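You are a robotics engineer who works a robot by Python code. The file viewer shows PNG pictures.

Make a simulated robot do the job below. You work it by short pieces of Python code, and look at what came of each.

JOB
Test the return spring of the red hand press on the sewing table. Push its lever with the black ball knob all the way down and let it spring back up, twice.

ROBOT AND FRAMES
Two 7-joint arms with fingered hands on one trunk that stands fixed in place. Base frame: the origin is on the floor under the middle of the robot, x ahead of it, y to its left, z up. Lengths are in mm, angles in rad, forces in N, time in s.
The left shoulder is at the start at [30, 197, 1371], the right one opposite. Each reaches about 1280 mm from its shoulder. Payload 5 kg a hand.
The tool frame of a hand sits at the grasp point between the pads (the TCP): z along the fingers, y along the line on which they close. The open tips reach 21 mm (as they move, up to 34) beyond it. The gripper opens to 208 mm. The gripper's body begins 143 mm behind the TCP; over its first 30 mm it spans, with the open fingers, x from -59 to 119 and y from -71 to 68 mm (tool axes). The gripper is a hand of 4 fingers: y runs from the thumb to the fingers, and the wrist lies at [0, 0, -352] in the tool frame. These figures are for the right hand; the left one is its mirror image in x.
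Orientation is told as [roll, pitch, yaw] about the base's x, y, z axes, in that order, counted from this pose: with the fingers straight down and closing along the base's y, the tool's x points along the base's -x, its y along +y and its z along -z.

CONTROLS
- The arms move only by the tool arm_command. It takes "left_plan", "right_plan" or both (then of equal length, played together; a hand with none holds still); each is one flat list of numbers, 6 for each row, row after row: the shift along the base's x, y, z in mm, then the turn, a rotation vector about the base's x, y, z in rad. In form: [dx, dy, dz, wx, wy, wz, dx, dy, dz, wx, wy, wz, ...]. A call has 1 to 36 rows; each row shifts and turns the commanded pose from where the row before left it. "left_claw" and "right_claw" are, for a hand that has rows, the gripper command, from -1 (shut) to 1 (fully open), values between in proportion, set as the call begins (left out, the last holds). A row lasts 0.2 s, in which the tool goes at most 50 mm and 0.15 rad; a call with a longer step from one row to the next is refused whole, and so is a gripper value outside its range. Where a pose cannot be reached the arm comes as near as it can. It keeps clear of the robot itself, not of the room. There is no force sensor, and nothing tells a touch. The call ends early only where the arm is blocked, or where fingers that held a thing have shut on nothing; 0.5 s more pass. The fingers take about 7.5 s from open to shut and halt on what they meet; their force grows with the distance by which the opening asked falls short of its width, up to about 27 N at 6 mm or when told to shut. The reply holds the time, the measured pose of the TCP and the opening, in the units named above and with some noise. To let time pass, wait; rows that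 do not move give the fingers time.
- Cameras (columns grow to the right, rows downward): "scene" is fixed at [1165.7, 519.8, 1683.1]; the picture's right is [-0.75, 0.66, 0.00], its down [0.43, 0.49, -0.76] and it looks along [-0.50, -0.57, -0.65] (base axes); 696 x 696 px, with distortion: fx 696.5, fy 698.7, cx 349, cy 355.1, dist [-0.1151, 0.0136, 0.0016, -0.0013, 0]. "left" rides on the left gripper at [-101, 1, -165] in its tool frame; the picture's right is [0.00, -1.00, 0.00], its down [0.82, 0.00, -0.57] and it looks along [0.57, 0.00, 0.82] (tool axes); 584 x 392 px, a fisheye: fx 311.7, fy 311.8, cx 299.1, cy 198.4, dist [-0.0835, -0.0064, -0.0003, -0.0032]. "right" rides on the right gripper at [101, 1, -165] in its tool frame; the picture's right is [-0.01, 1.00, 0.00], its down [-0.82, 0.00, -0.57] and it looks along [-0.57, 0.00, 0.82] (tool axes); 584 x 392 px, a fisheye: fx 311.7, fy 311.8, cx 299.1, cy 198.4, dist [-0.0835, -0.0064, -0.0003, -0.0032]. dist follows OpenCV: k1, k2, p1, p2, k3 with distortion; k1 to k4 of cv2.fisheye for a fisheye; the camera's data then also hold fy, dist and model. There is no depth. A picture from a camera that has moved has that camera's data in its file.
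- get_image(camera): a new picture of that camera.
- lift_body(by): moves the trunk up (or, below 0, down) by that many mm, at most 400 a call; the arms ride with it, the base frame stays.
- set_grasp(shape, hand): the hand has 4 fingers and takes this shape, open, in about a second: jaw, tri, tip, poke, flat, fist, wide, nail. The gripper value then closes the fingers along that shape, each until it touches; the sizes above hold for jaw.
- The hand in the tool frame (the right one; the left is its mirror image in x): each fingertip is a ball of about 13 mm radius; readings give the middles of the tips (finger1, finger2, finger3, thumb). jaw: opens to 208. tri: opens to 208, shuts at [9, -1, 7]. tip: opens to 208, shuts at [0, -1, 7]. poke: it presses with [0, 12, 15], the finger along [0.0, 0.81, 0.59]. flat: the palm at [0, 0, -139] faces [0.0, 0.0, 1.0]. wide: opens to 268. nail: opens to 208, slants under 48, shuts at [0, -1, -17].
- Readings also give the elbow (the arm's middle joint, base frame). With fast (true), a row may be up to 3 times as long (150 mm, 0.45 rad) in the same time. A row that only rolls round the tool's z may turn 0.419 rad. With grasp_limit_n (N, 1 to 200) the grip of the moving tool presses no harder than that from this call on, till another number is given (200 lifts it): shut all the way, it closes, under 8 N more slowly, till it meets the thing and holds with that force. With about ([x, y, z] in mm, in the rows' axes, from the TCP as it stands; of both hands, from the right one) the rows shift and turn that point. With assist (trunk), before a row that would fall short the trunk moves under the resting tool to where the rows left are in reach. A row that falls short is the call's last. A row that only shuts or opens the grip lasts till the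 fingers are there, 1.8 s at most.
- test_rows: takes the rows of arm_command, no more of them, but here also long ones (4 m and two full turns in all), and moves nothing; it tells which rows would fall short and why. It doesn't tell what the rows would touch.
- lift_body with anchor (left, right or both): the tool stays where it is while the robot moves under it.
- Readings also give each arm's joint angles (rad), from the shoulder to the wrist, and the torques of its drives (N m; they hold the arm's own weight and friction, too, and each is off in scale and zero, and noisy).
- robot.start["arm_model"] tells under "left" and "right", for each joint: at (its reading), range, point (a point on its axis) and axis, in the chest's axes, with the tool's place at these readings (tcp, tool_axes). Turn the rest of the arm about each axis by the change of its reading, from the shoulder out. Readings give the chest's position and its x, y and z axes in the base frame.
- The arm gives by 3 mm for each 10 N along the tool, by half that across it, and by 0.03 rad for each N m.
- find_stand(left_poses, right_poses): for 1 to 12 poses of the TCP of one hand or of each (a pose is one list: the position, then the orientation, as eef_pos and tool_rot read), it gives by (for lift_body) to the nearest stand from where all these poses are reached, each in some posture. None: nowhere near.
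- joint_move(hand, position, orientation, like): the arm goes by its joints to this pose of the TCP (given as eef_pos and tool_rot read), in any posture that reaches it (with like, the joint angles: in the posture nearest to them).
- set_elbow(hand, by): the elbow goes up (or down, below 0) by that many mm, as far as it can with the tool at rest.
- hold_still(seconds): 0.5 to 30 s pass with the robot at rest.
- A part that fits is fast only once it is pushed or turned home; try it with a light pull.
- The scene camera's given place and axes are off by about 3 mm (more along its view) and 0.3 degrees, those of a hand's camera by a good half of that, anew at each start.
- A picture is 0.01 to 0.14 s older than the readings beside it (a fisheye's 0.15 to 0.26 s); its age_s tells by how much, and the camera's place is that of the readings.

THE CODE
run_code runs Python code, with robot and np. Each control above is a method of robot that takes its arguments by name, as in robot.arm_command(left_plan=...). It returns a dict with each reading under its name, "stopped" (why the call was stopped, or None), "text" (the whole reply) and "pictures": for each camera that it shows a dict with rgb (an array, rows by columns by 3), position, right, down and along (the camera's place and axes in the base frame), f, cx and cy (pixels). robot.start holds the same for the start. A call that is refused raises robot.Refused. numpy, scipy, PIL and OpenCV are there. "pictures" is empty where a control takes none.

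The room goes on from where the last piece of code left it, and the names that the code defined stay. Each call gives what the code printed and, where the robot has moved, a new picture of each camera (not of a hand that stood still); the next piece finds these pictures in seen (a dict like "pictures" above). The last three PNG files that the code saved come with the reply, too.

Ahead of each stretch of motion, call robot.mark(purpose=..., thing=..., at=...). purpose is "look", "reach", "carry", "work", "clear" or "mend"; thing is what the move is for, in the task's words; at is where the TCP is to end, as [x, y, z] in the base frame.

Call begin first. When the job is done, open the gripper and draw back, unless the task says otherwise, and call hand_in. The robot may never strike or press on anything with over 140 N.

Request:
begin()

```text
The code runs in /workdir/runs/start0.
time: 0.0
left_eef_pos: [712.2, 302.4, 1295.3]
left_tool_rot: [0.001, 0.0, 0.002]
left_opening: 207.8
left_shape: jaw
left_fingertips: [[-36.6, 117.5, 8.5], [0.0, 117.3, 7.6], [37.4, 116.6, 7.9], [0.3, -119.7, 6.1]]
left_joint angles: [-0.106, 0.456, -0.195, 1.471, -0.271, 1.206, 1.597]
left_joint torques: [-16.17, -36.51, 5.43, -22.39, 0.12, -0.33, -0.35]
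left_elbow: [276.5, 321.6, 1763.9]
right_eef_pos: [720.6, -302.6, 1310.5]
right_tool_rot: [0.001, -0.001, 0.003]
right_opening: 208.0
right_shape: jaw
right_fingertips: [[37.3, 116.5, 9.3], [0.0, 116.7, 9.2], [-36.8, 115.6, 8.4], [-0.3, -118.8, 6.0]]
right_joint angles: [0.031, 0.463, 0.087, 1.431, -0.417, 1.288, -1.4]
right_joint torques: [-16.4, -42.7, 10.05, -17.19, -0.09, -0.07, -0.07]
right_elbow: [282.9, -341.1, 1754.9]
trunk travel left (down, up): [-223.0, 267.0]
chest position: [5.8, -15.9, 1372.4]
chest axes: [[1.0, 0.0005, -0.0041], [-0.0004, 0.9999, 0.0114], [0.0041, -0.0114, 0.9999]]
at 0 s; pictures: scene, right, left
```

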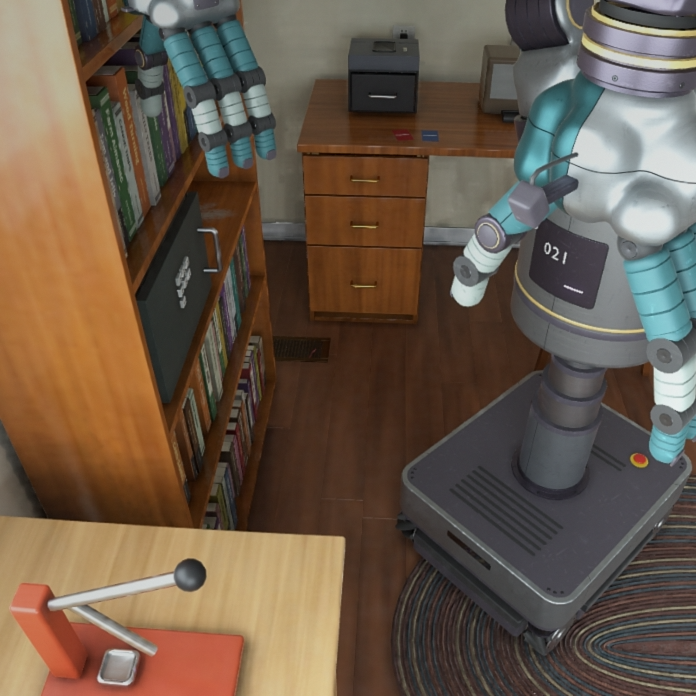

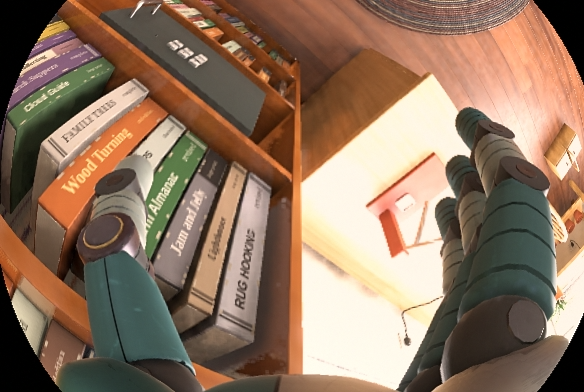

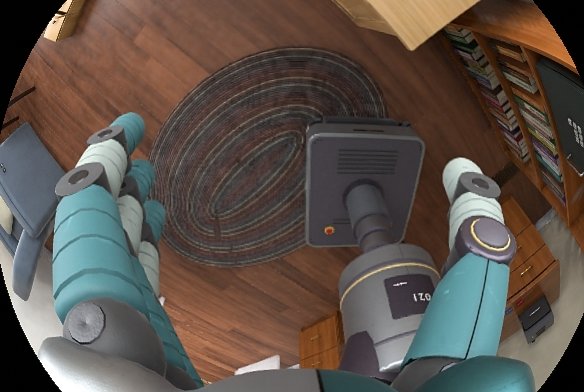

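```python
import cv2, json
from PIL import Image
S=robot.start
print(S.keys())
for k,p in S['pictures'].items():
    print(k,{a:b for a,b in p.items() if a!='rgb'})
print(S['arm_model'])
def crop(p,box,s,name):
    im=Image.fromarray(np.array(p['rgb']).astype(np.uint8)).crop(box)
    im=im.resize((im.width*s,im.height*s),Image.LANCZOS); im.save(name)
crop(S['pictures']['scene'],(0,496,360,696),3,'a.png')
crop(S['pictures']['right'],(330,120,490,300),6,'b.png')
```

```text
dict_keys(['stopped', 'text', 'time', 'left_eef_pos', 'left_tool_rot', 'left_opening', 'left_shape', 'left_fingertips', 'left_joint angles', 'left_joint torques', 'left_elbow', 'right_eef_pos', 'right_tool_rot', 'right_opening', 'right_shape', 'right_fingertips', 'right_joint angles', 'right_joint torques', 'right_elbow', 'trunk travel left (down, up)', 'chest position', 'chest axes', 'pictures', 'arm_model'])
scene {'position': array([1165.7,  519.8, 1683.1]), 'right': array([-0.7475,  0.6642,  0.    ]), 'down': array([ 0.4344,  0.4888, -0.7565]), 'along': array([-0.5025, -0.5655, -0.6539]), 'f': 696.5, 'cx': 349.0, 'cy': 355.1, 'fy': 698.7, 'dist': array([-0.1151,  0.0136,  0.0016, -0.0013,  0.    ]), 'model': 'radial', 'age_s': 0.079}
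right {'position': array([ 619.4, -302.1, 1476.9]), 'right': array([4.3e-03, 1.0e+00, 1.0e-04]), 'down': array([ 0.8212, -0.0036,  0.5707]), 'along': array([ 0.5707, -0.0024, -0.8212]), 'f': 311.7, 'cx': 299.1, 'cy': 198.4, 'fy': 311.8, 'dist': array([-0.0835, -0.0064, -0.0003, -0.0032]), 'model': 'fisheye', 'age_s': 0.2}
left {'position': array([ 814.8,  303.7, 1461.1]), 'right': array([ 0.0051, -1.    , -0.0013]), 'down': array([-0.8199, -0.005 ,  0.5724]), 'along': array([-0.5724, -0.0019, -0.82  ]), 'f': 311.7, 'cx': 299.1, 'cy': 198.4, 'fy': 311.8, 'dist': array([-0.0835, -0.0064, -0.0003, -0.0032]), 'model': 'fisheye', 'age_s': 0.252}
{'left': {'at': [-0.10559, 0.45623, -0.19635, 1.47079, -0.27122, 1.20637, 1.59628], 'range': [[-2.25147, 2.25147], [-1.46608, 2.05949], [-2.56563, 2.56563], [0.03491, 2.56563], [-2.86234, 2.86234], [-2.00713, 2.00713], [-3.00197, 3.00197]], 'point': [[25.0, 149.5, -169.5], [24.4, 212.5, -3.0], [86.7, 251.8, 120.1], [271.0, 341.0, 388.6], [418.1, 348.7, 378.1], [699.5, 339.5, 273.4], [700.0, 338.0, 203.4]], 'axis': [[-0.0039, 0.3536, 0.9354], [0.1069, 0.9302, -0.3512], [-0.4346, -0.2739, -0.8579], [-0.0696, 0.96, -0.2713], [-0.9369, 0.0306, 0.3484], [0.0248, 0.9995, -0.021], [-0.008, 0.0213, 0.9998]], 'slides': [False, False, False, False, False, False, False], 'tcp': [702.3, 332.0, -78.6], 'tool_axes': [[-1.0, -0.0008, -0.008], [-0.0006, 0.9998, -0.0213], [0.008, -0.0213, -0.9998]]}, 'right': {'at': [0.03072, 0.46304, 0.08709, 1.43082, -0.41661, 1.28788, -1.39923], 'range': [[-2.25147, 2.25147], [-1.46608, 2.05949], [-2.56563, 2.56563], [0.03491, 2.56563], [-2.86234, 2.86234], [-2.00713, 2.00713], [-3.00197, 3.00197]], 'point': [[25.0, -122.1, -166.4], [24.3, -181.2, 1.5], [87.9, -225.8, 122.2], [274.8, -320.8, 386.8], [422.4, -312.9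, 386.2], [707.1, -265.2, 303.6], [707.7, -266.8, 233.7]], 'axis': [[0.0039, 0.3322, -0.9432], [0.0294, 0.9428, 0.3321], [0.443, -0.3101, 0.8412], [-0.0487, 0.9286, 0.368], [0.9483, 0.1587, -0.275], [-0.1715, 0.9849, -0.0229], [0.0082, -0.0218, -0.9997]], 'slides': [False, False, False, False, False, False, False], 'tcp': [710.0, -272.9, -48.4], 'tool_axes': [[-1.0, -0.0009, -0.0081], [-0.0007, 0.9998, -0.0218], [0.0082, -0.0218, -0.9997]]}}
at 0 s; pictures: a.png, b.png
```

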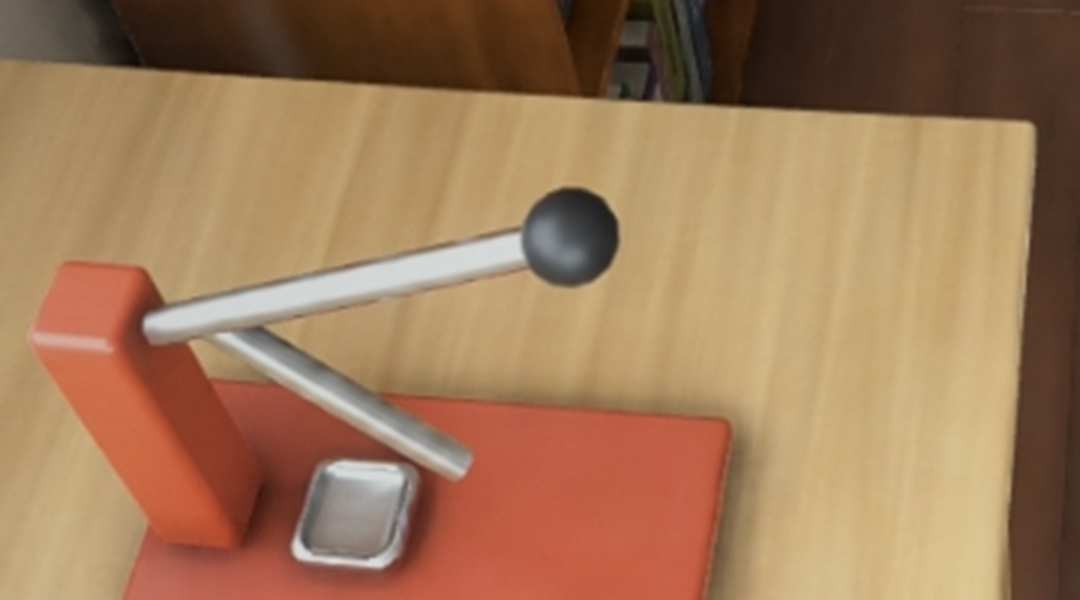

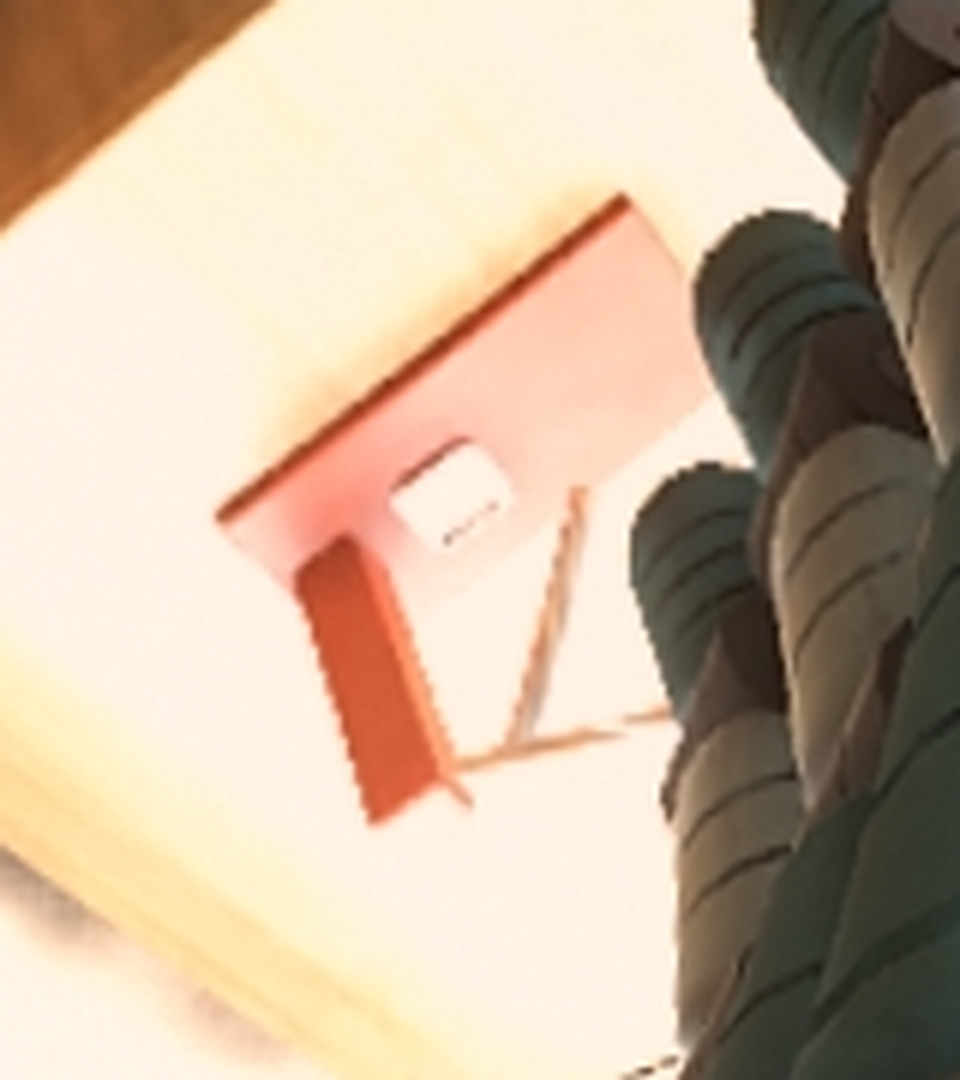

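```python
def Kof(p): return np.array([[p['f'],0,p['cx']],[0,p['fy'],p['cy']],[0,0,1.]])
def Rof(p): return np.array([p['right'],p['down'],p['along']],float)
def ray(p,uv):
    pts=np.array(uv,float).reshape(1,1,2)
    if p['model']=='fisheye': n=cv2.fisheye.undistortPoints(pts,Kof(p),np.array(p['dist'],float))
    else: n=cv2.undistortPointsIter(pts,Kof(p),np.array(p['dist'],float),None,None,(3,100,1e-9))
    d=np.array([n[0,0,0],n[0,0,1],1.])@Rof(p)
    return np.array(p['position'],float),d/np.linalg.norm(d)
def proj(p,X):
    X=np.array(X,float).reshape(-1,3)
    c=(X-np.array(p['position']))@Rof(p).T
    if p['model']=='fisheye': uv,_=cv2.fisheye.projectPoints(c.reshape(-1,1,3),np.zeros(3),np.zeros(3),Kof(p),np.array(p['dist'],float))
    else: uv,_=cv2.projectPoints(c.reshape(-1,1,3),np.zeros(3),np.zeros(3),Kof(p),np.array(p['dist'],float))
    return uv.reshape(-1,2)
def tri(*rays):
    A=np.zeros((3,3));b=np.zeros(3)
    for o,d in rays:
        M=np.eye(3)-np.outer(d,d);A+=M;b+=M@o
    X=np.linalg.solve(A,b)
    return X,[round(float(np.linalg.norm(np.cross(X-o,d))),1) for o,d in rays]
def onz(r,z): o,d=r; return o+d*(z-o[2])/d[2]
np.set_printoptions(precision=3,suppress=True)
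sc,rc,lc=[S['pictures'][k] for k in('scene','right','left')]
def sa(u,v): return (u/3-.5+0,v/3-.5+496)
def rb(u,v): return (u/6-.5+330,v/6-.5+120)
F={'basecorner':(sa(731,421),rb(630,203)),'ramtip':(sa(462,466),rb(580,487)),'root':(sa(150,328),rb(450,776)),
'junction':(sa(215,315),rb(513,762)),'die':(sa(355,508),rb(453,497)),'coltop_far_back':(sa(62,262),rb(370,828)),'coltop_far_front':(sa(143,266),rb(442,782)),
'table':(sa(1035,122),(431,73))}
for k,(a,b) in F.items(): print(k,*tri(ray(sc,a),ray(rc,b)))
print(tri(ray(sc,sa(1035,122)),ray(lc,(411,50))))
print(ray(sc,sa(571,237)))
crop(lc,(300,0,584,120),4,'a.png')
```

```text
basecorner [966.205  71.722 761.034] [0.4, 0.4]
ramtip [1080.436   45.489  826.636] [0.0, 0.0]
root [1159.102  -31.116  928.659] [1.3, 1.3]
junction [1137.226   -9.921  943.275] [2.4, 2.4]
die [1122.731    3.664  775.351] [0.5, 0.5]
coltop_far_back [1174.002  -69.645  944.356] [0.0, 0.0]
coltop_far_front [1147.825  -43.697  946.35 ] [1.3, 1.3]
table [742.272  32.104 744.744] [0.3, 0.3]
(array([750.216,  43.163, 763.567]), [1.1, 1.1])
(array([1165.7,  519.8, 1683.1]), array([-0.177, -0.524, -0.833]))
at 0 s; pictures: a.png
```

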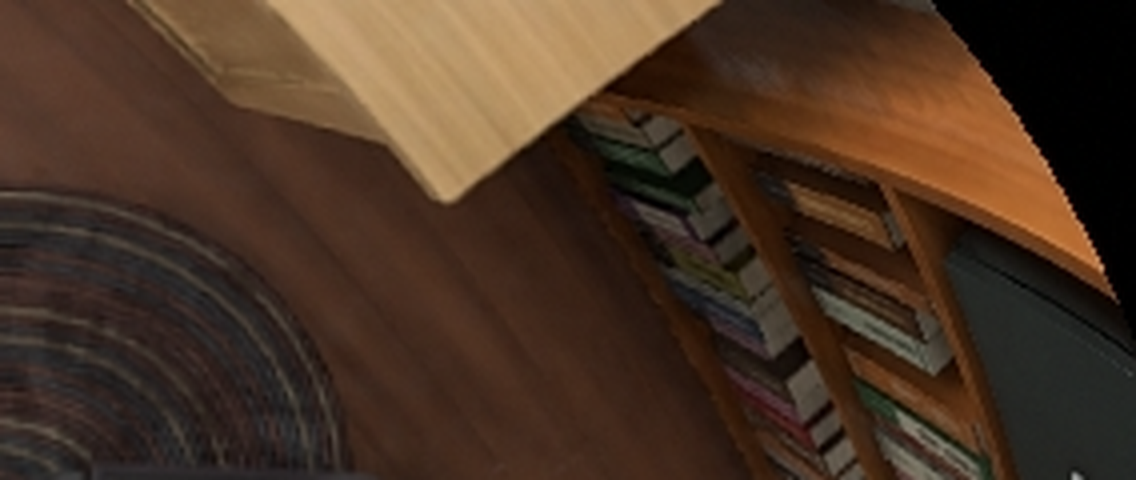

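```python
from scipy.optimize import least_squares
from scipy.ndimage import map_coordinates
from scipy.spatial.transform import Rotation as Rot
def avg(cam,n=5):
    ps=[robot.get_image(camera=cam)['pictures'][cam] for _ in range(n)]
    p=dict(ps[-1]); p['rgb']=np.mean([np.array(q['rgb'],float) for q in ps],0)
    for k in('position','right','down','along'): p[k]=np.mean([q[k] for q in ps],0)
    return p
sc0=avg('scene'); rc0=avg('right')
def fitball(p,uv,r,angs=None,w=5):
    g=np.array(p['rgb'],float)[:,:,0]
    pts=[]
    for a in (np.radians(np.arange(0,360,8)) if angs is None else np.radians(angs)):
        rs=np.arange(r-w,r+w,.1)
        v=map_coordinates(g,[uv[1]+rs*np.sin(a),uv[0]+rs*np.cos(a)],order=1)
        th=(v[:15].mean()+v[-15:].mean())/2
        i=np.argmax(v>th); pts.append((uv[0]+rs[i]*np.cos(a),uv[1]+rs[i]*np.sin(a)))
    D=np.array([ray(p,q)[1] for q in pts])
    f=lambda x: (np.arccos(D@ray(p,x[:2])[1])-x[2])*p['f']
    s=least_squares(f,[uv[0],uv[1],r/p['f']],loss='soft_l1',f_scale=.3,x_scale=[1,1,.001])
    return s.x,np.std(s.fun)
bx,e=fitball(sc0,sa(571,237),16,angs=np.arange(-160,140,6)); print(bx,e)
rb0=ray(sc0,bx[:2])
# direction of base edges
a=onz(ray(sc0,sa(222,380)),761); b=onz(ray(sc0,sa(725,419)),761); c=onz(ray(sc0,sa(731,428)),761); d=onz(ray(sc0,sa(706,598)),761)
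print(a,b,(b-a)/np.linalg.norm(b-a),(d-c)/np.linalg.norm(d-c))
top=[onz(ray(sc0,sa(*q)),945) for q in [(62,261),(145,265),(116,346),(28,340)]]
print(np.array(top),np.mean(top,0))
print([onz(ray(sc0,sa(*q)),761) for q in [(163,545),(240,548),(262,478)]])
u=np.array([-.716,.698,0]); n=np.array([.698,.716,0]); Z=np.array([0,0,1.])
def onplane(r,P0): o,d=r; return o+d*((P0-o)@n)/(d@n)
P0=np.array([1122.7,3.7,775])
B=onplane(rb0,P0); print('ball',B,'r',np.linalg.norm(B-rb0[0])*np.sin(bx[2]))
crop(sc0,(0,546,230,696),5,'a.png')
print(robot.test_rows(left_plan=[320,-202,-176,0,-0.38,0, 0,0,-70,0,0,0, -13,13,-150,0,0,0])['text'])
```

```text
[189.537 574.661   0.022] 0.10234351564268328
[1141.146 -103.529  761.   ] [967.407  69.304 761.   ] [-0.709  0.705  0.   ] [0.689 0.725 0.   ]
[[1173.799  -69.559  945.   ]
 [1147.867  -45.799  945.   ]
 [1172.321  -19.464  945.   ]
 [1198.911  -44.53   945.   ]] [1173.224  -44.838  945.   ]
[array([1199.755,  -45.535,  761.   ]), array([1172.647,  -21.649,  761.   ]), array([1149.081,  -45.758,  761.   ])]
ball [1024.108   99.814 1016.33 ] r 17.5229262475247
every row is in reach
left fingertips at the last pose, as now bent (base frame): [[1056.0, 232.0, 905.0], [1021.0, 232.0, 892.0], [987.0, 232.0, 878.0], [1021.0, -5.0, 893.0]]
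at 0 s; pictures: scene, a.png
```

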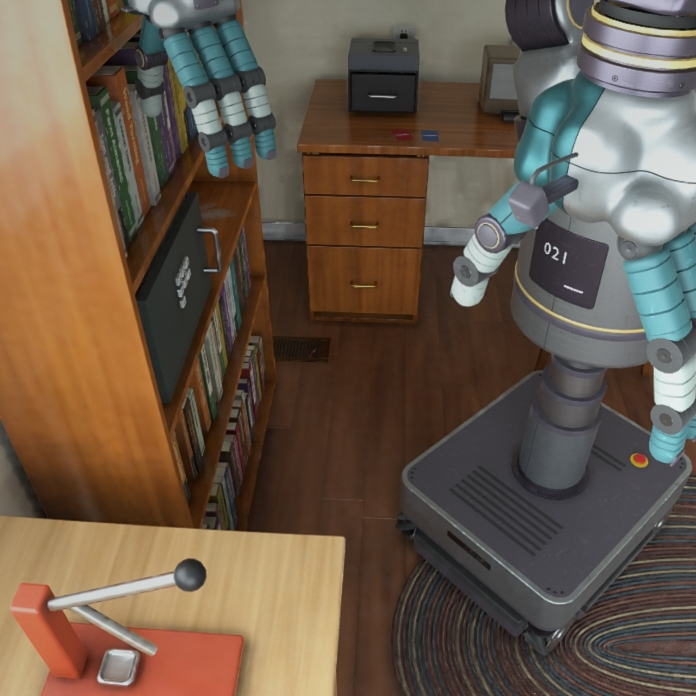

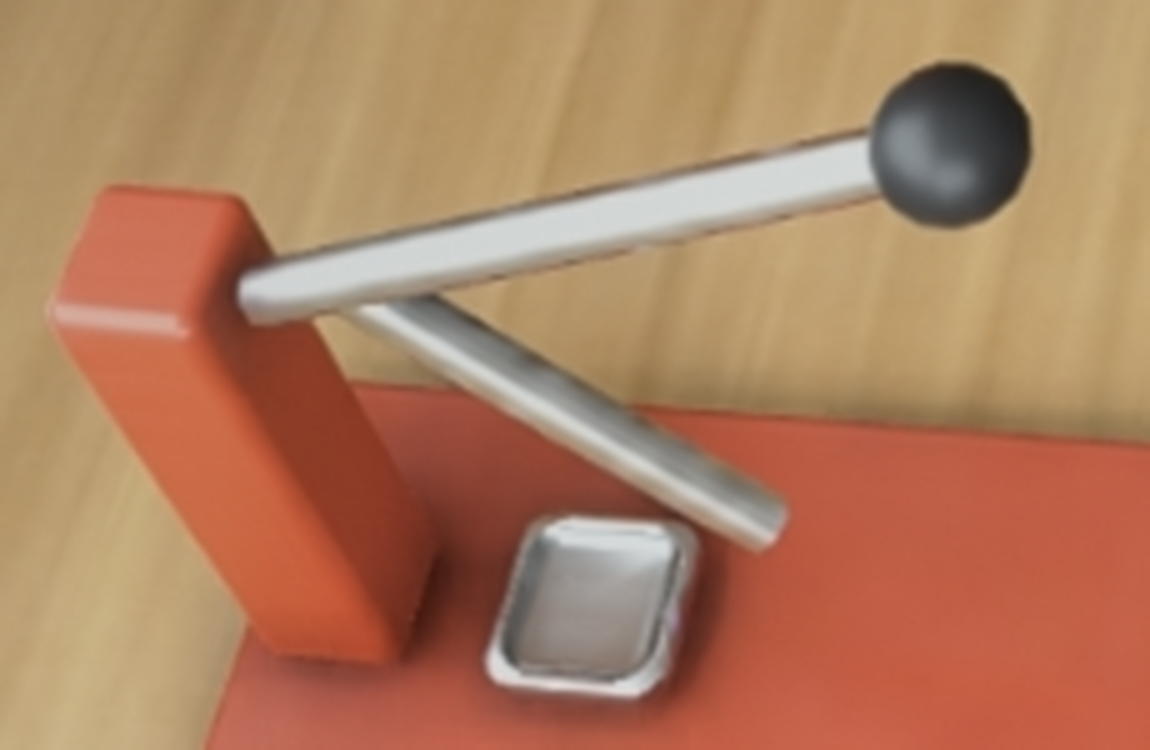

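```python
R0=np.diag([-1.,1,-1])
def Rtool(rpy): return Rot.from_euler('xyz',rpy).as_matrix()@R0
def ease(N):
    t=np.linspace(0,1,N+1); return t*t*(3-2*t)
def show(r):
    print('t',r['time'],'stopped',r['stopped'],'pos',r['left_eef_pos'],'rot',r['left_tool_rot'],'open',r['left_opening'])
    print(' tips',r['left_fingertips']); print(' q',r['left_joint angles'],'tau',r['left_joint torques'])
tilt=0.38
Rw=Rtool([0,-tilt,0])
cmd=np.array(S['left_eef_pos'],float)
hover=np.array([1035.,99,1092])
rv=Rot.from_matrix(Rw@Rtool(S['left_tool_rot']).T).as_rotvec()
ds=np.diff(ease(22))
plan=np.outer(ds,np.r_[hover-cmd,rv])
print(robot.test_rows(left_plan=plan.ravel().tolist())['text'])
robot.mark(purpose='reach',thing='black ball knob of the press lever',at=hover.tolist())
r1=robot.arm_command(left_plan=plan.ravel().tolist(),left_claw=-1)
cmd=hover.copy()
print(r1['text'])
crop(r1['pictures']['left'],(150,80,450,320),4,'a.png')
```

```text
every row is in reach
left fingertips at the last pose, as now bent (base frame): [[1072.0, 218.0, 1098.0], [1038.0, 218.0, 1085.0], [1003.0, 218.0, 1071.0], [1037.0, -19.0, 1086.0]]
time: 5.7
left_eef_pos: [1034.0, 101.5, 1092.4]
left_tool_rot: [0.003, -0.38, -0.003]
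left_opening: 62.6
left_shape: jaw
left_fingertips: [[-37.6, 39.9, 8.7], [0.0, 40.3, 8.9], [37.2, 39.4, 9.0], [-0.5, -51.7, 6.2]]
left_joint angles: [-0.183, 1.14, -0.195, 0.866, -0.26, 0.806, 1.784]
left_joint torques: [-21.85, -57.21, 2.26, -24.89, -0.06, -2.16, -0.35]
left_elbow: [475.7, 182.5, 1544.8]
right_eef_pos: [720.3, -302.8, 1310.4]
right_tool_rot: [0.001, 0.001, 0.003]
right_opening: 208.0
right_shape: jaw
right_fingertips: [[37.3, 116.5, 9.3], [0.0, 116.7, 9.2], [-36.8, 115.6, 8.4], [-0.3, -118.8, 6.0]]
right_joint angles: [0.03, 0.461, 0.087, 1.435, -0.415, 1.288, -1.398]
right_joint torques: [-15.24, -43.27, 10.72, -16.29, -0.09, -0.1, -0.14]
right_elbow: [281.7, -340.4, 1752.4]
left joints allow a turn about the tool's z of: [5.061, -1.396]
trunk travel left (down, up): [-223.0, 267.0]
chest position: [7.0, -16.6, 1372.0]
chest axes: [[1.0, 0.0, -0.0049], [0.0001, 0.9999, 0.0121], [0.0049, -0.0121, 0.9999]]
Traceback (most recent call last):
  File "code4", line 21, in <module>
    crop(r1['pictures']['left'],(150,80,450,320),4,'a.png')
         ~~~~~~~~~~~~~~^^^^^^^^
KeyError: 'left'
at 6 s; pictures: scene, left
```

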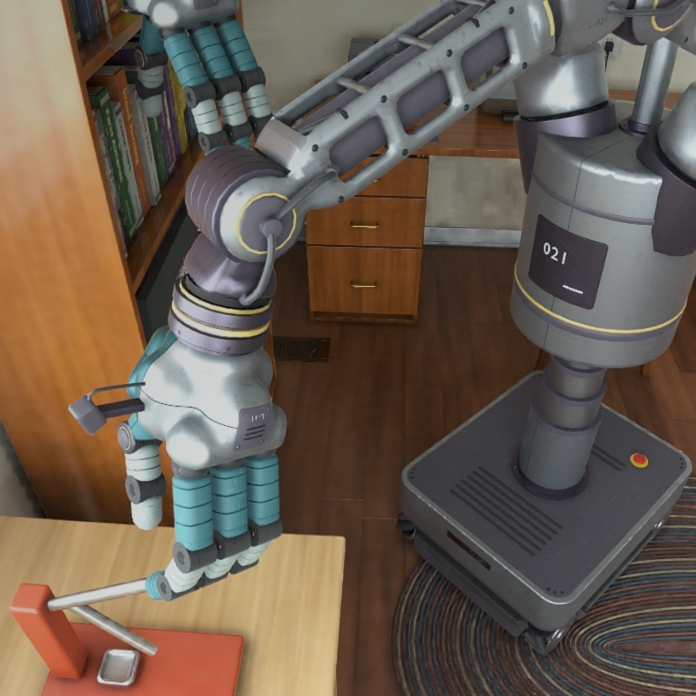

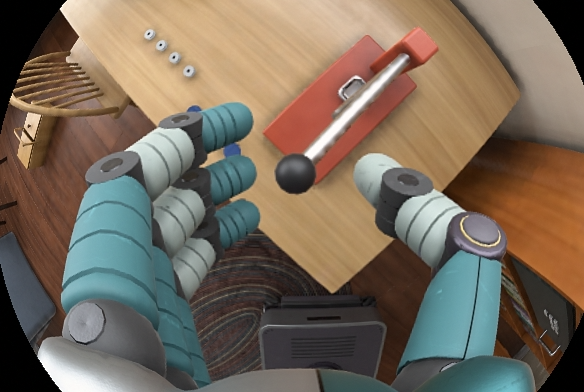

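```python
l1=seen['left']; s1=seen['scene']
print({a:b for a,b in l1.items() if a!='rgb'})
bl,e=fitball(l1,(295.5,173),20,angs=np.r_[np.arange(30,200,6),np.arange(225,280,6)]); print(bl,e)
rl=ray(l1,bl[:2])
Bt,er=tri(rl,rb0); print('tri ball',Bt,er,'r left',np.linalg.norm(Bt-rl[0])*np.sin(bl[2]),'r scene',np.linalg.norm(Bt-rb0[0])*np.sin(bx[2]))
print('by size',rl[0]+rl[1]*17.52/np.sin(bl[2]))
def sb(u_,v): return (u_/5-.5,v/5-.5+546)
print('pivot',onplane(ray(sc0,sb(268,294)),P0),'ram tip',onplane(ray(sc0,sb(768,526)),P0))
print(proj(l1,[B,onplane(ray(sc0,sb(268,294)),P0),[966.2,71.7,761],[1173.2,-44.8,945],[742.3,32.1,745]]))
crop(l1,(240,10,460,210),5,'a.png')
g=robot.get_image(camera='left'); print(g['text'])
```

```text
{'position': array([1067.9,  100.6, 1282.6]), 'right': array([ 0.004, -1.   ,  0.001]), 'down': array([-0.974, -0.003,  0.226]), 'along': array([-0.226, -0.002, -0.974]), 'f': 311.7, 'cx': 299.1, 'cy': 198.4, 'fy': 311.8, 'dist': array([-0.084, -0.006, -0.   , -0.003]), 'model': 'fisheye', 'age_s': 0.223}
[295.016 173.265   0.066] 0.20967850086457812
tri ball [1027.335  103.774 1022.631] [1.9, 1.9] r left 17.27871306114907 r scene 17.350157434190628
by size [1028.625  103.635 1018.716]
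pivot [1154.47   -27.271  929.435] ram tip [1080.69    44.654  826.035]
[[299.478 178.031]
 [405.218  62.317]
 [315.468 187.309]
 [421.719  47.839]
 [332.27  295.789]]
taken
at 8 s; pictures: a.png
```

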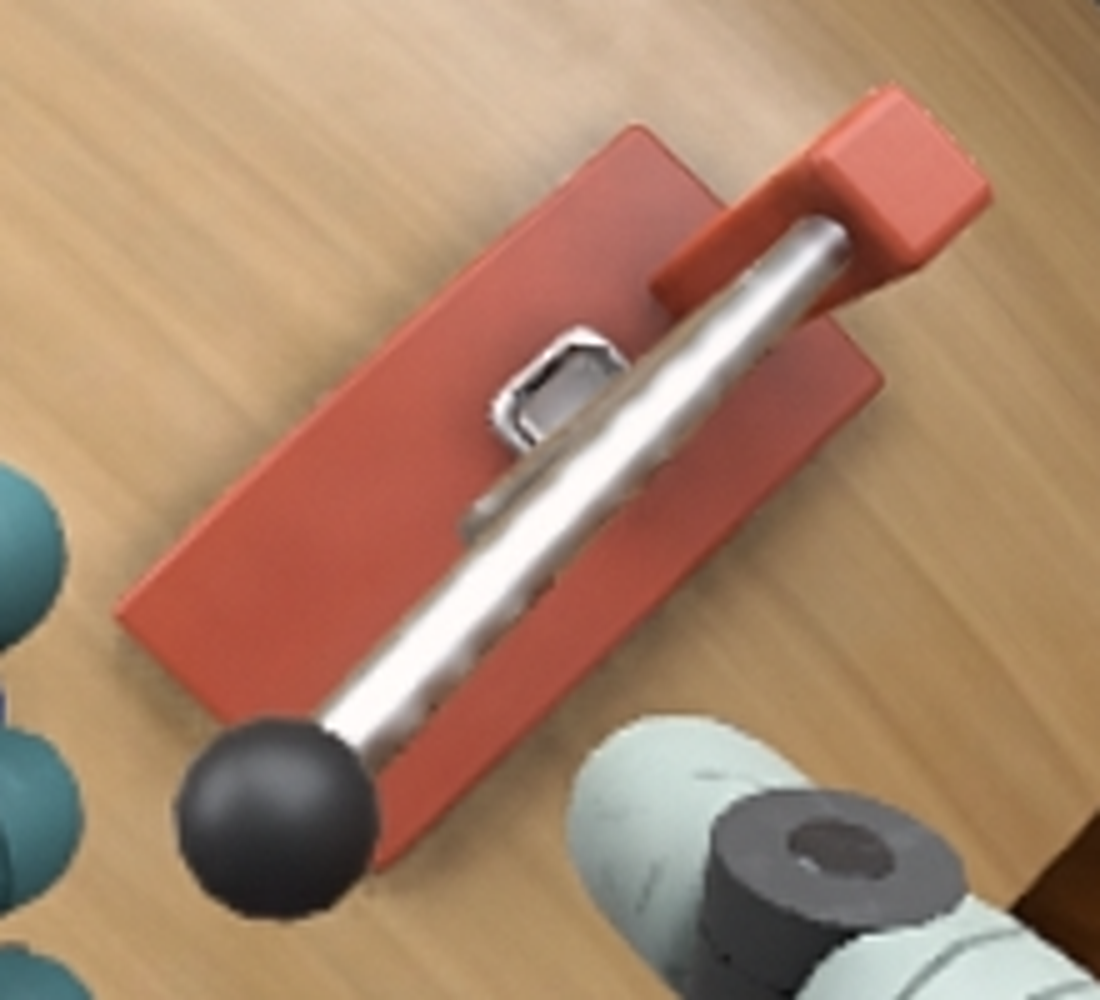

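```python
l2=avg('left',4); s2=avg('scene',3)
print({a:b for a,b in l2.items() if a!='rgb'}); print(g.keys())
crop(l2,(120,10,460,300),3,'a.png')
crop(s2,(0,400,320,696),3,'b.png')
def la(u_,v): return (u_/5-.5+240,v/5-.5+10)
print('pivot',tri(ray(l1,la(828,238)),ray(sc0,sb(255,298)),ray(rc0,rb(450,776))))
print('col',tri(ray(l1,la(900,172)),ray(sc0,sb(145,255))))
print('corner',tri(ray(l1,la(382,873)),ray(sc0,sa(731,421)),ray(rc0,rb(630,203))))
cs=np.array([onz(ray(l1,la(*q)),762) for q in [(382,875),(112,612),(638,120),(886,380)]]);print(cs,cs.mean(0))
for i in range(4): e=cs[(i+1)%4]-cs[i]; print(np.linalg.norm(e),e/np.linalg.norm(e))
```

```text
{'position': array([1067.9,  100.7, 1282.6]), 'right': array([ 0.004, -1.   ,  0.001]), 'down': array([-0.974, -0.004,  0.227]), 'along': array([-0.227, -0.002, -0.974]), 'f': 311.7, 'cx': 299.1, 'cy': 198.4, 'fy': 311.8, 'dist': array([-0.084, -0.006, -0.   , -0.003]), 'model': 'fisheye', 'age_s': 0.252}
dict_keys(['stopped', 'text', 'taken', 'pictures'])
pivot (array([1160.14 ,  -29.627,  927.887]), [2.3, 2.7, 1.9])
col (array([1173.89 ,  -36.972,  956.113]), [0.7, 0.7])
corner (array([968.122,  71.569, 759.488]), [3.4, 2.5, 1.1])
[[ 971.265   71.053  762.   ]
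 [1060.908  162.216  762.   ]
 [1244.16   -18.61   762.   ]
 [1153.775 -108.885  762.   ]] [1107.527   26.443  762.   ]
127.85337432141864 [0.701 0.713 0.   ]
257.4481175270044 [ 0.712 -0.702  0.   ]
127.74539494225806 [-0.708 -0.707  0.   ]
256.2956049164519 [-0.712  0.702  0.   ]
at 8 s; pictures: a.png, b.png
```

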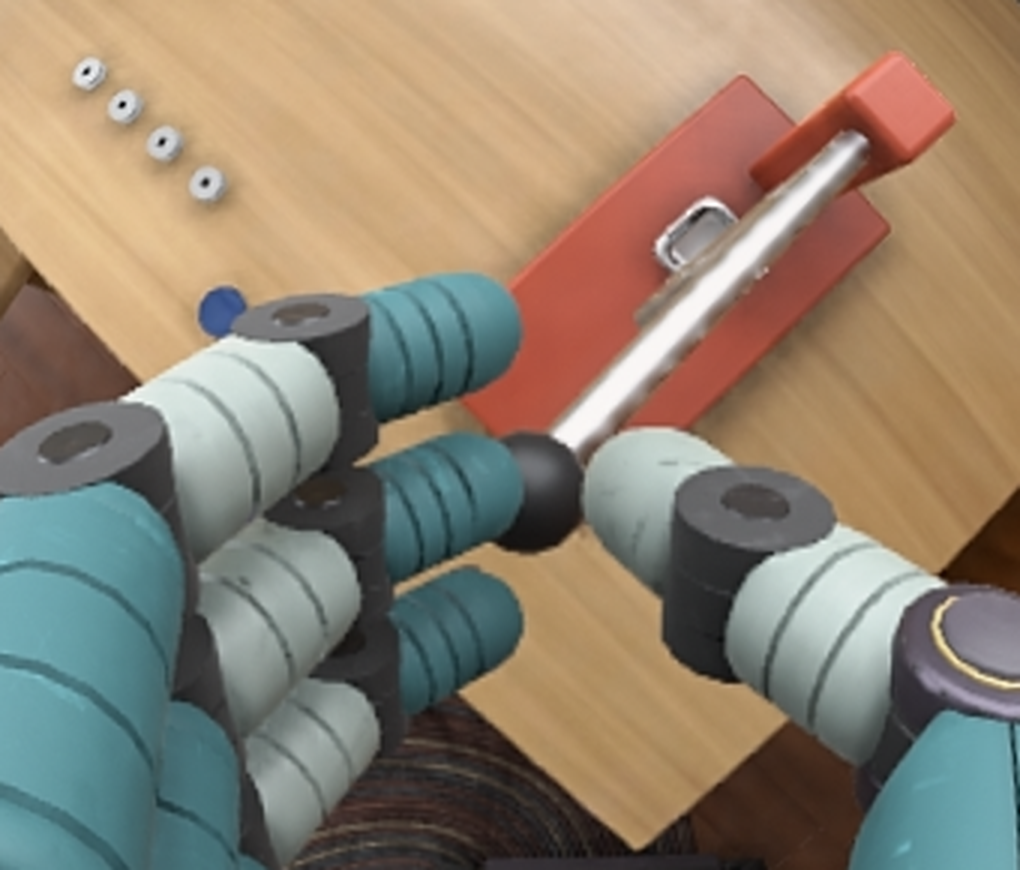

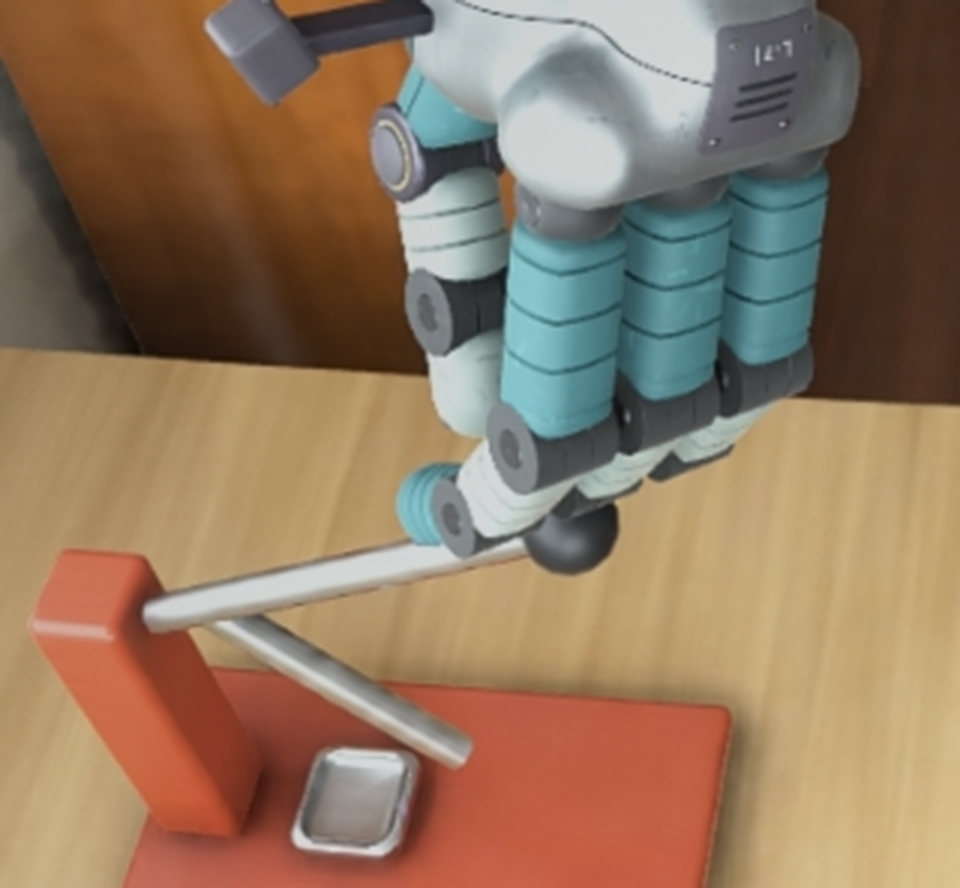

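```python
u=np.array([-.712,.702,0]); u/=np.linalg.norm(u); n=np.array([u[1],-u[0],0])
Ball=np.array([1028.,103,1020]); L=205.; a0=np.radians(26.0)
Piv=Ball-L*(np.cos(a0)*u+np.sin(a0)*Z)
off=-Rw@np.array([18.5,-2.0,26.7])
def tcp_at(deg):
    a=a0-np.radians(deg); return Piv+L*(np.cos(a)*u+np.sin(a)*Z)+off
def rows(pts,N):
    pts=np.array(pts); s=np.r_[0,np.cumsum(np.linalg.norm(np.diff(pts,axis=0),axis=1))]
    q=np.array([np.interp(ease(N)*s[-1],s,pts[:,i]) for i in range(3)]).T
    return np.c_[np.diff(q,axis=0),np.zeros((N,3))]
cmd=np.array(r1['left_eef_pos'],float)
pts=[cmd]+[tcp_at(d) for d in np.linspace(0,29,30)]
plan=rows(pts,14); print(Piv,pts[1],pts[-1])
robot.mark(purpose='work',thing='press lever with the black ball knob (first push down)',at=pts[-1].tolist())
r2=robot.arm_command(left_plan=plan.ravel().tolist())
cmd=pts[-1]; show(r2); print('err',np.array(r2['left_eef_pos'])-cmd)
def look():
    global lN,sN
    lN=avg('left',2); sN=avg('scene',2)
    crop(lN,(170,0,540,330),3,'a.png'); crop(sN,(0,496,300,696),4,'b.png')
look()
```

```text
[1159.205  -26.362  930.134] [1035.277  105.    1051.657] [1020.703  119.369  951.062]
t 10.6 stopped None pos [1019.4, 121.5, 959.9] rot [0.007, -0.375, -0.006] open 0.0
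 tips [[-37.1, 5.8, 7.8], [-0.2, 9.8, 9.2], [36.8, 4.8, 5.5], [-0.1, -14.8, 6.3]]
 q [-0.117, 1.253, -0.192, 0.918, -0.29, 0.632, 1.796] tau [-19.94, -43.9, 4.91, -17.98, 0.73, -3.01, -0.54]
err [-1.303  2.131  8.838]
at 11 s; pictures: scene, left, a.png, b.png
```

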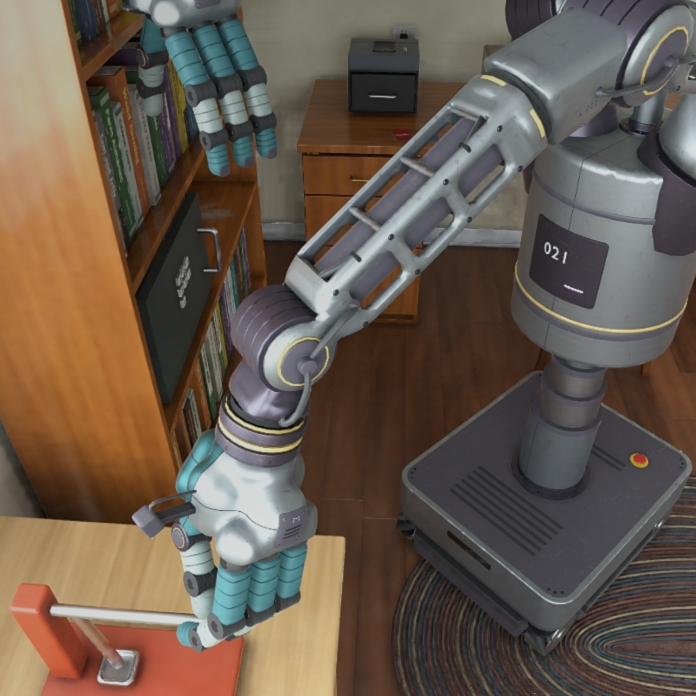

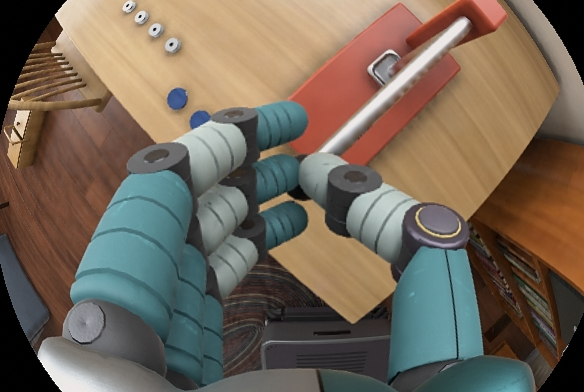

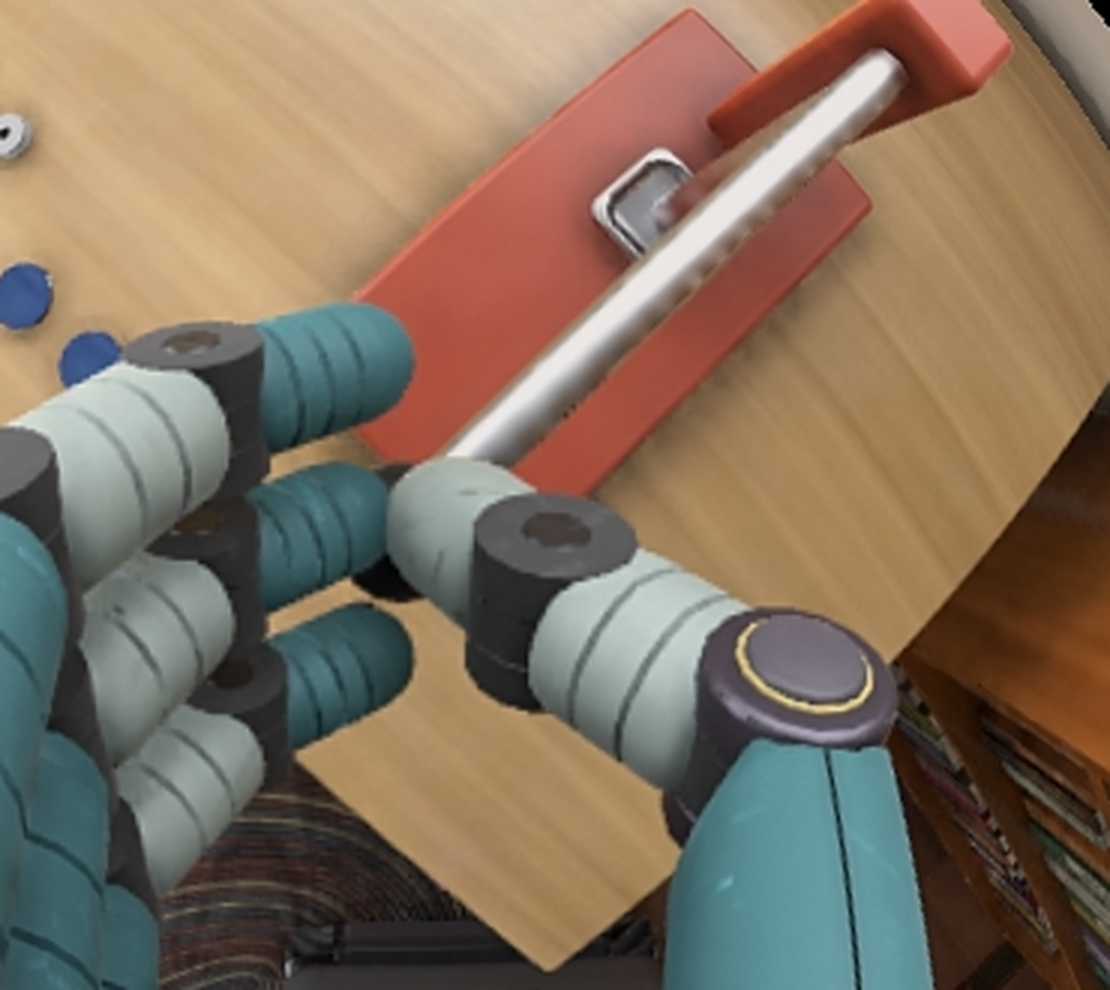

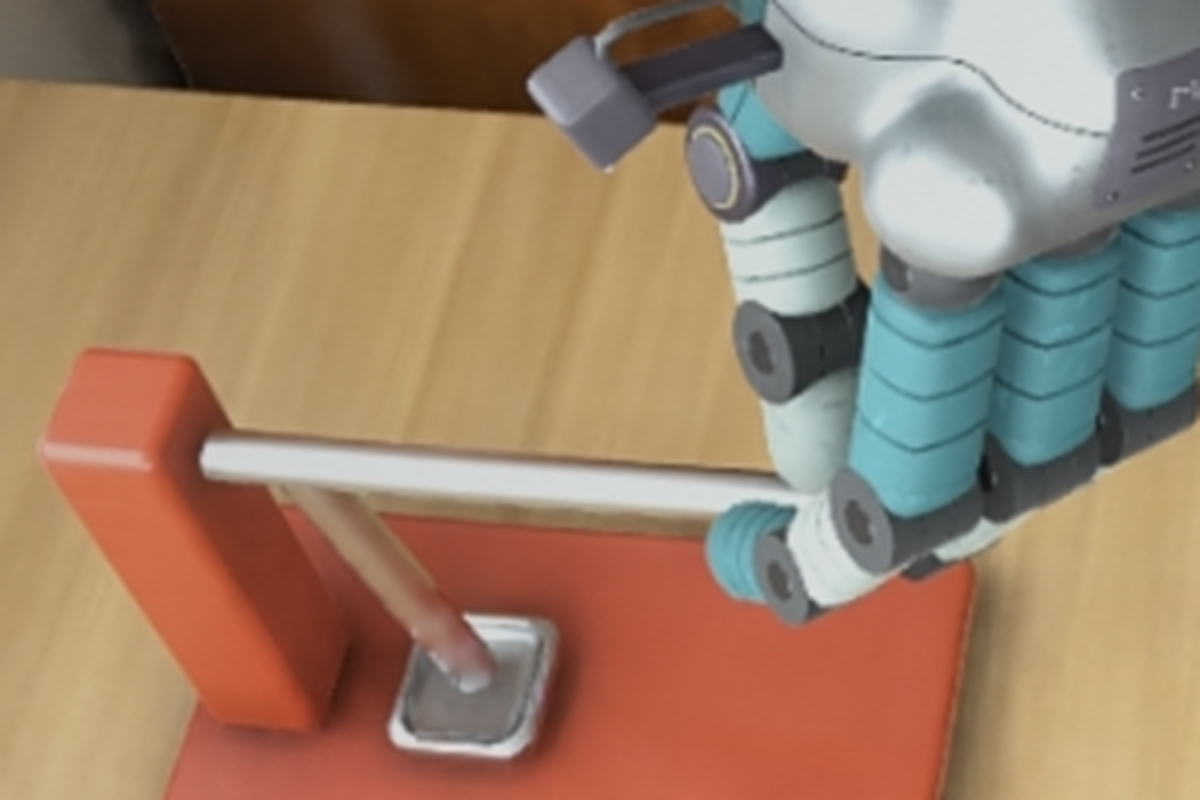

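```python
def lever_angle(p,guess):
    # top edge + bright band of the rod, followed in the lever's plane
    pv=np.array([1157.,-29.7,928.3]); im=np.array(p['rgb'],float)
    a=np.radians(guess); d=np.cos(a)*u+np.sin(a)*Z; m=-np.sin(a)*u+np.cos(a)*Z
    ss=np.arange(25,150,4.); ts=np.arange(-22,22,.2); out=[]
    for s_ in ss:
        uv=proj(p,pv+s_*d+np.outer(ts,m))
        b=map_coordinates(im[:,:,2],[uv[:,1],uv[:,0]],order=1)
        w=np.clip(b-165,0,None); out.append((w*ts).sum()/max(w.sum(),1e-6))
    k=np.polyfit(ss,out,1); return round(guess+np.degrees(np.arctan(k[0])),2),round(k[1],2),round(float(np.std(out-np.polyval(k,ss))),2)
def sc4(u_,v): return (u_/4-.5,v/4-.5+496)
print('rest',lever_angle(sc0,25.5),'now',lever_angle(sN,0))
for q in [(474,678),(318,500)]:
    X=onplane(ray(sN,sc4(*q)),P0); print(X,(X-np.array([1157.,-29.7,928.3]))@u)
sA=sN
tgt=tcp_at(31.5)
robot.mark(purpose='work',thing='press lever with the black ball knob (first push, on to its stop)',at=tgt.tolist())
r3=robot.arm_command(left_plan=rows([cmd,tgt],2).ravel().tolist()); cmd=tgt
show(r3); print('err',np.array(r3['left_eef_pos'])-cmd)
look(); print('now',lever_angle(sN,-1))
```

```text
rest (np.float64(26.33), np.float64(0.01), 1.48) now (np.float64(-0.33), np.float64(-11.8), 0.1)
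[1123.037    3.367  774.884] 47.40061643149168
[1138.292  -11.673  893.39 ] 25.97791136332376
t 11.2 stopped None pos [1019.5, 121.9, 959.7] rot [0.008, -0.375, -0.006] open 0.0
 tips [[-36.8, 4.4, 8.0], [-0.6, 9.1, 9.2], [37.1, 4.8, 6.1], [0.3, -16.0, 5.3]]
 q [-0.117, 1.26, -0.194, 0.908, -0.288, 0.637, 1.794] tau [-18.35, -31.45, 6.34, -10.09, 1.51, -2.53, -0.4]
err [-1.675  2.996 17.557]
now (np.float64(-0.37), np.float64(-11.82), 0.1)
at 11 s; pictures: scene, a.png, b.png
```

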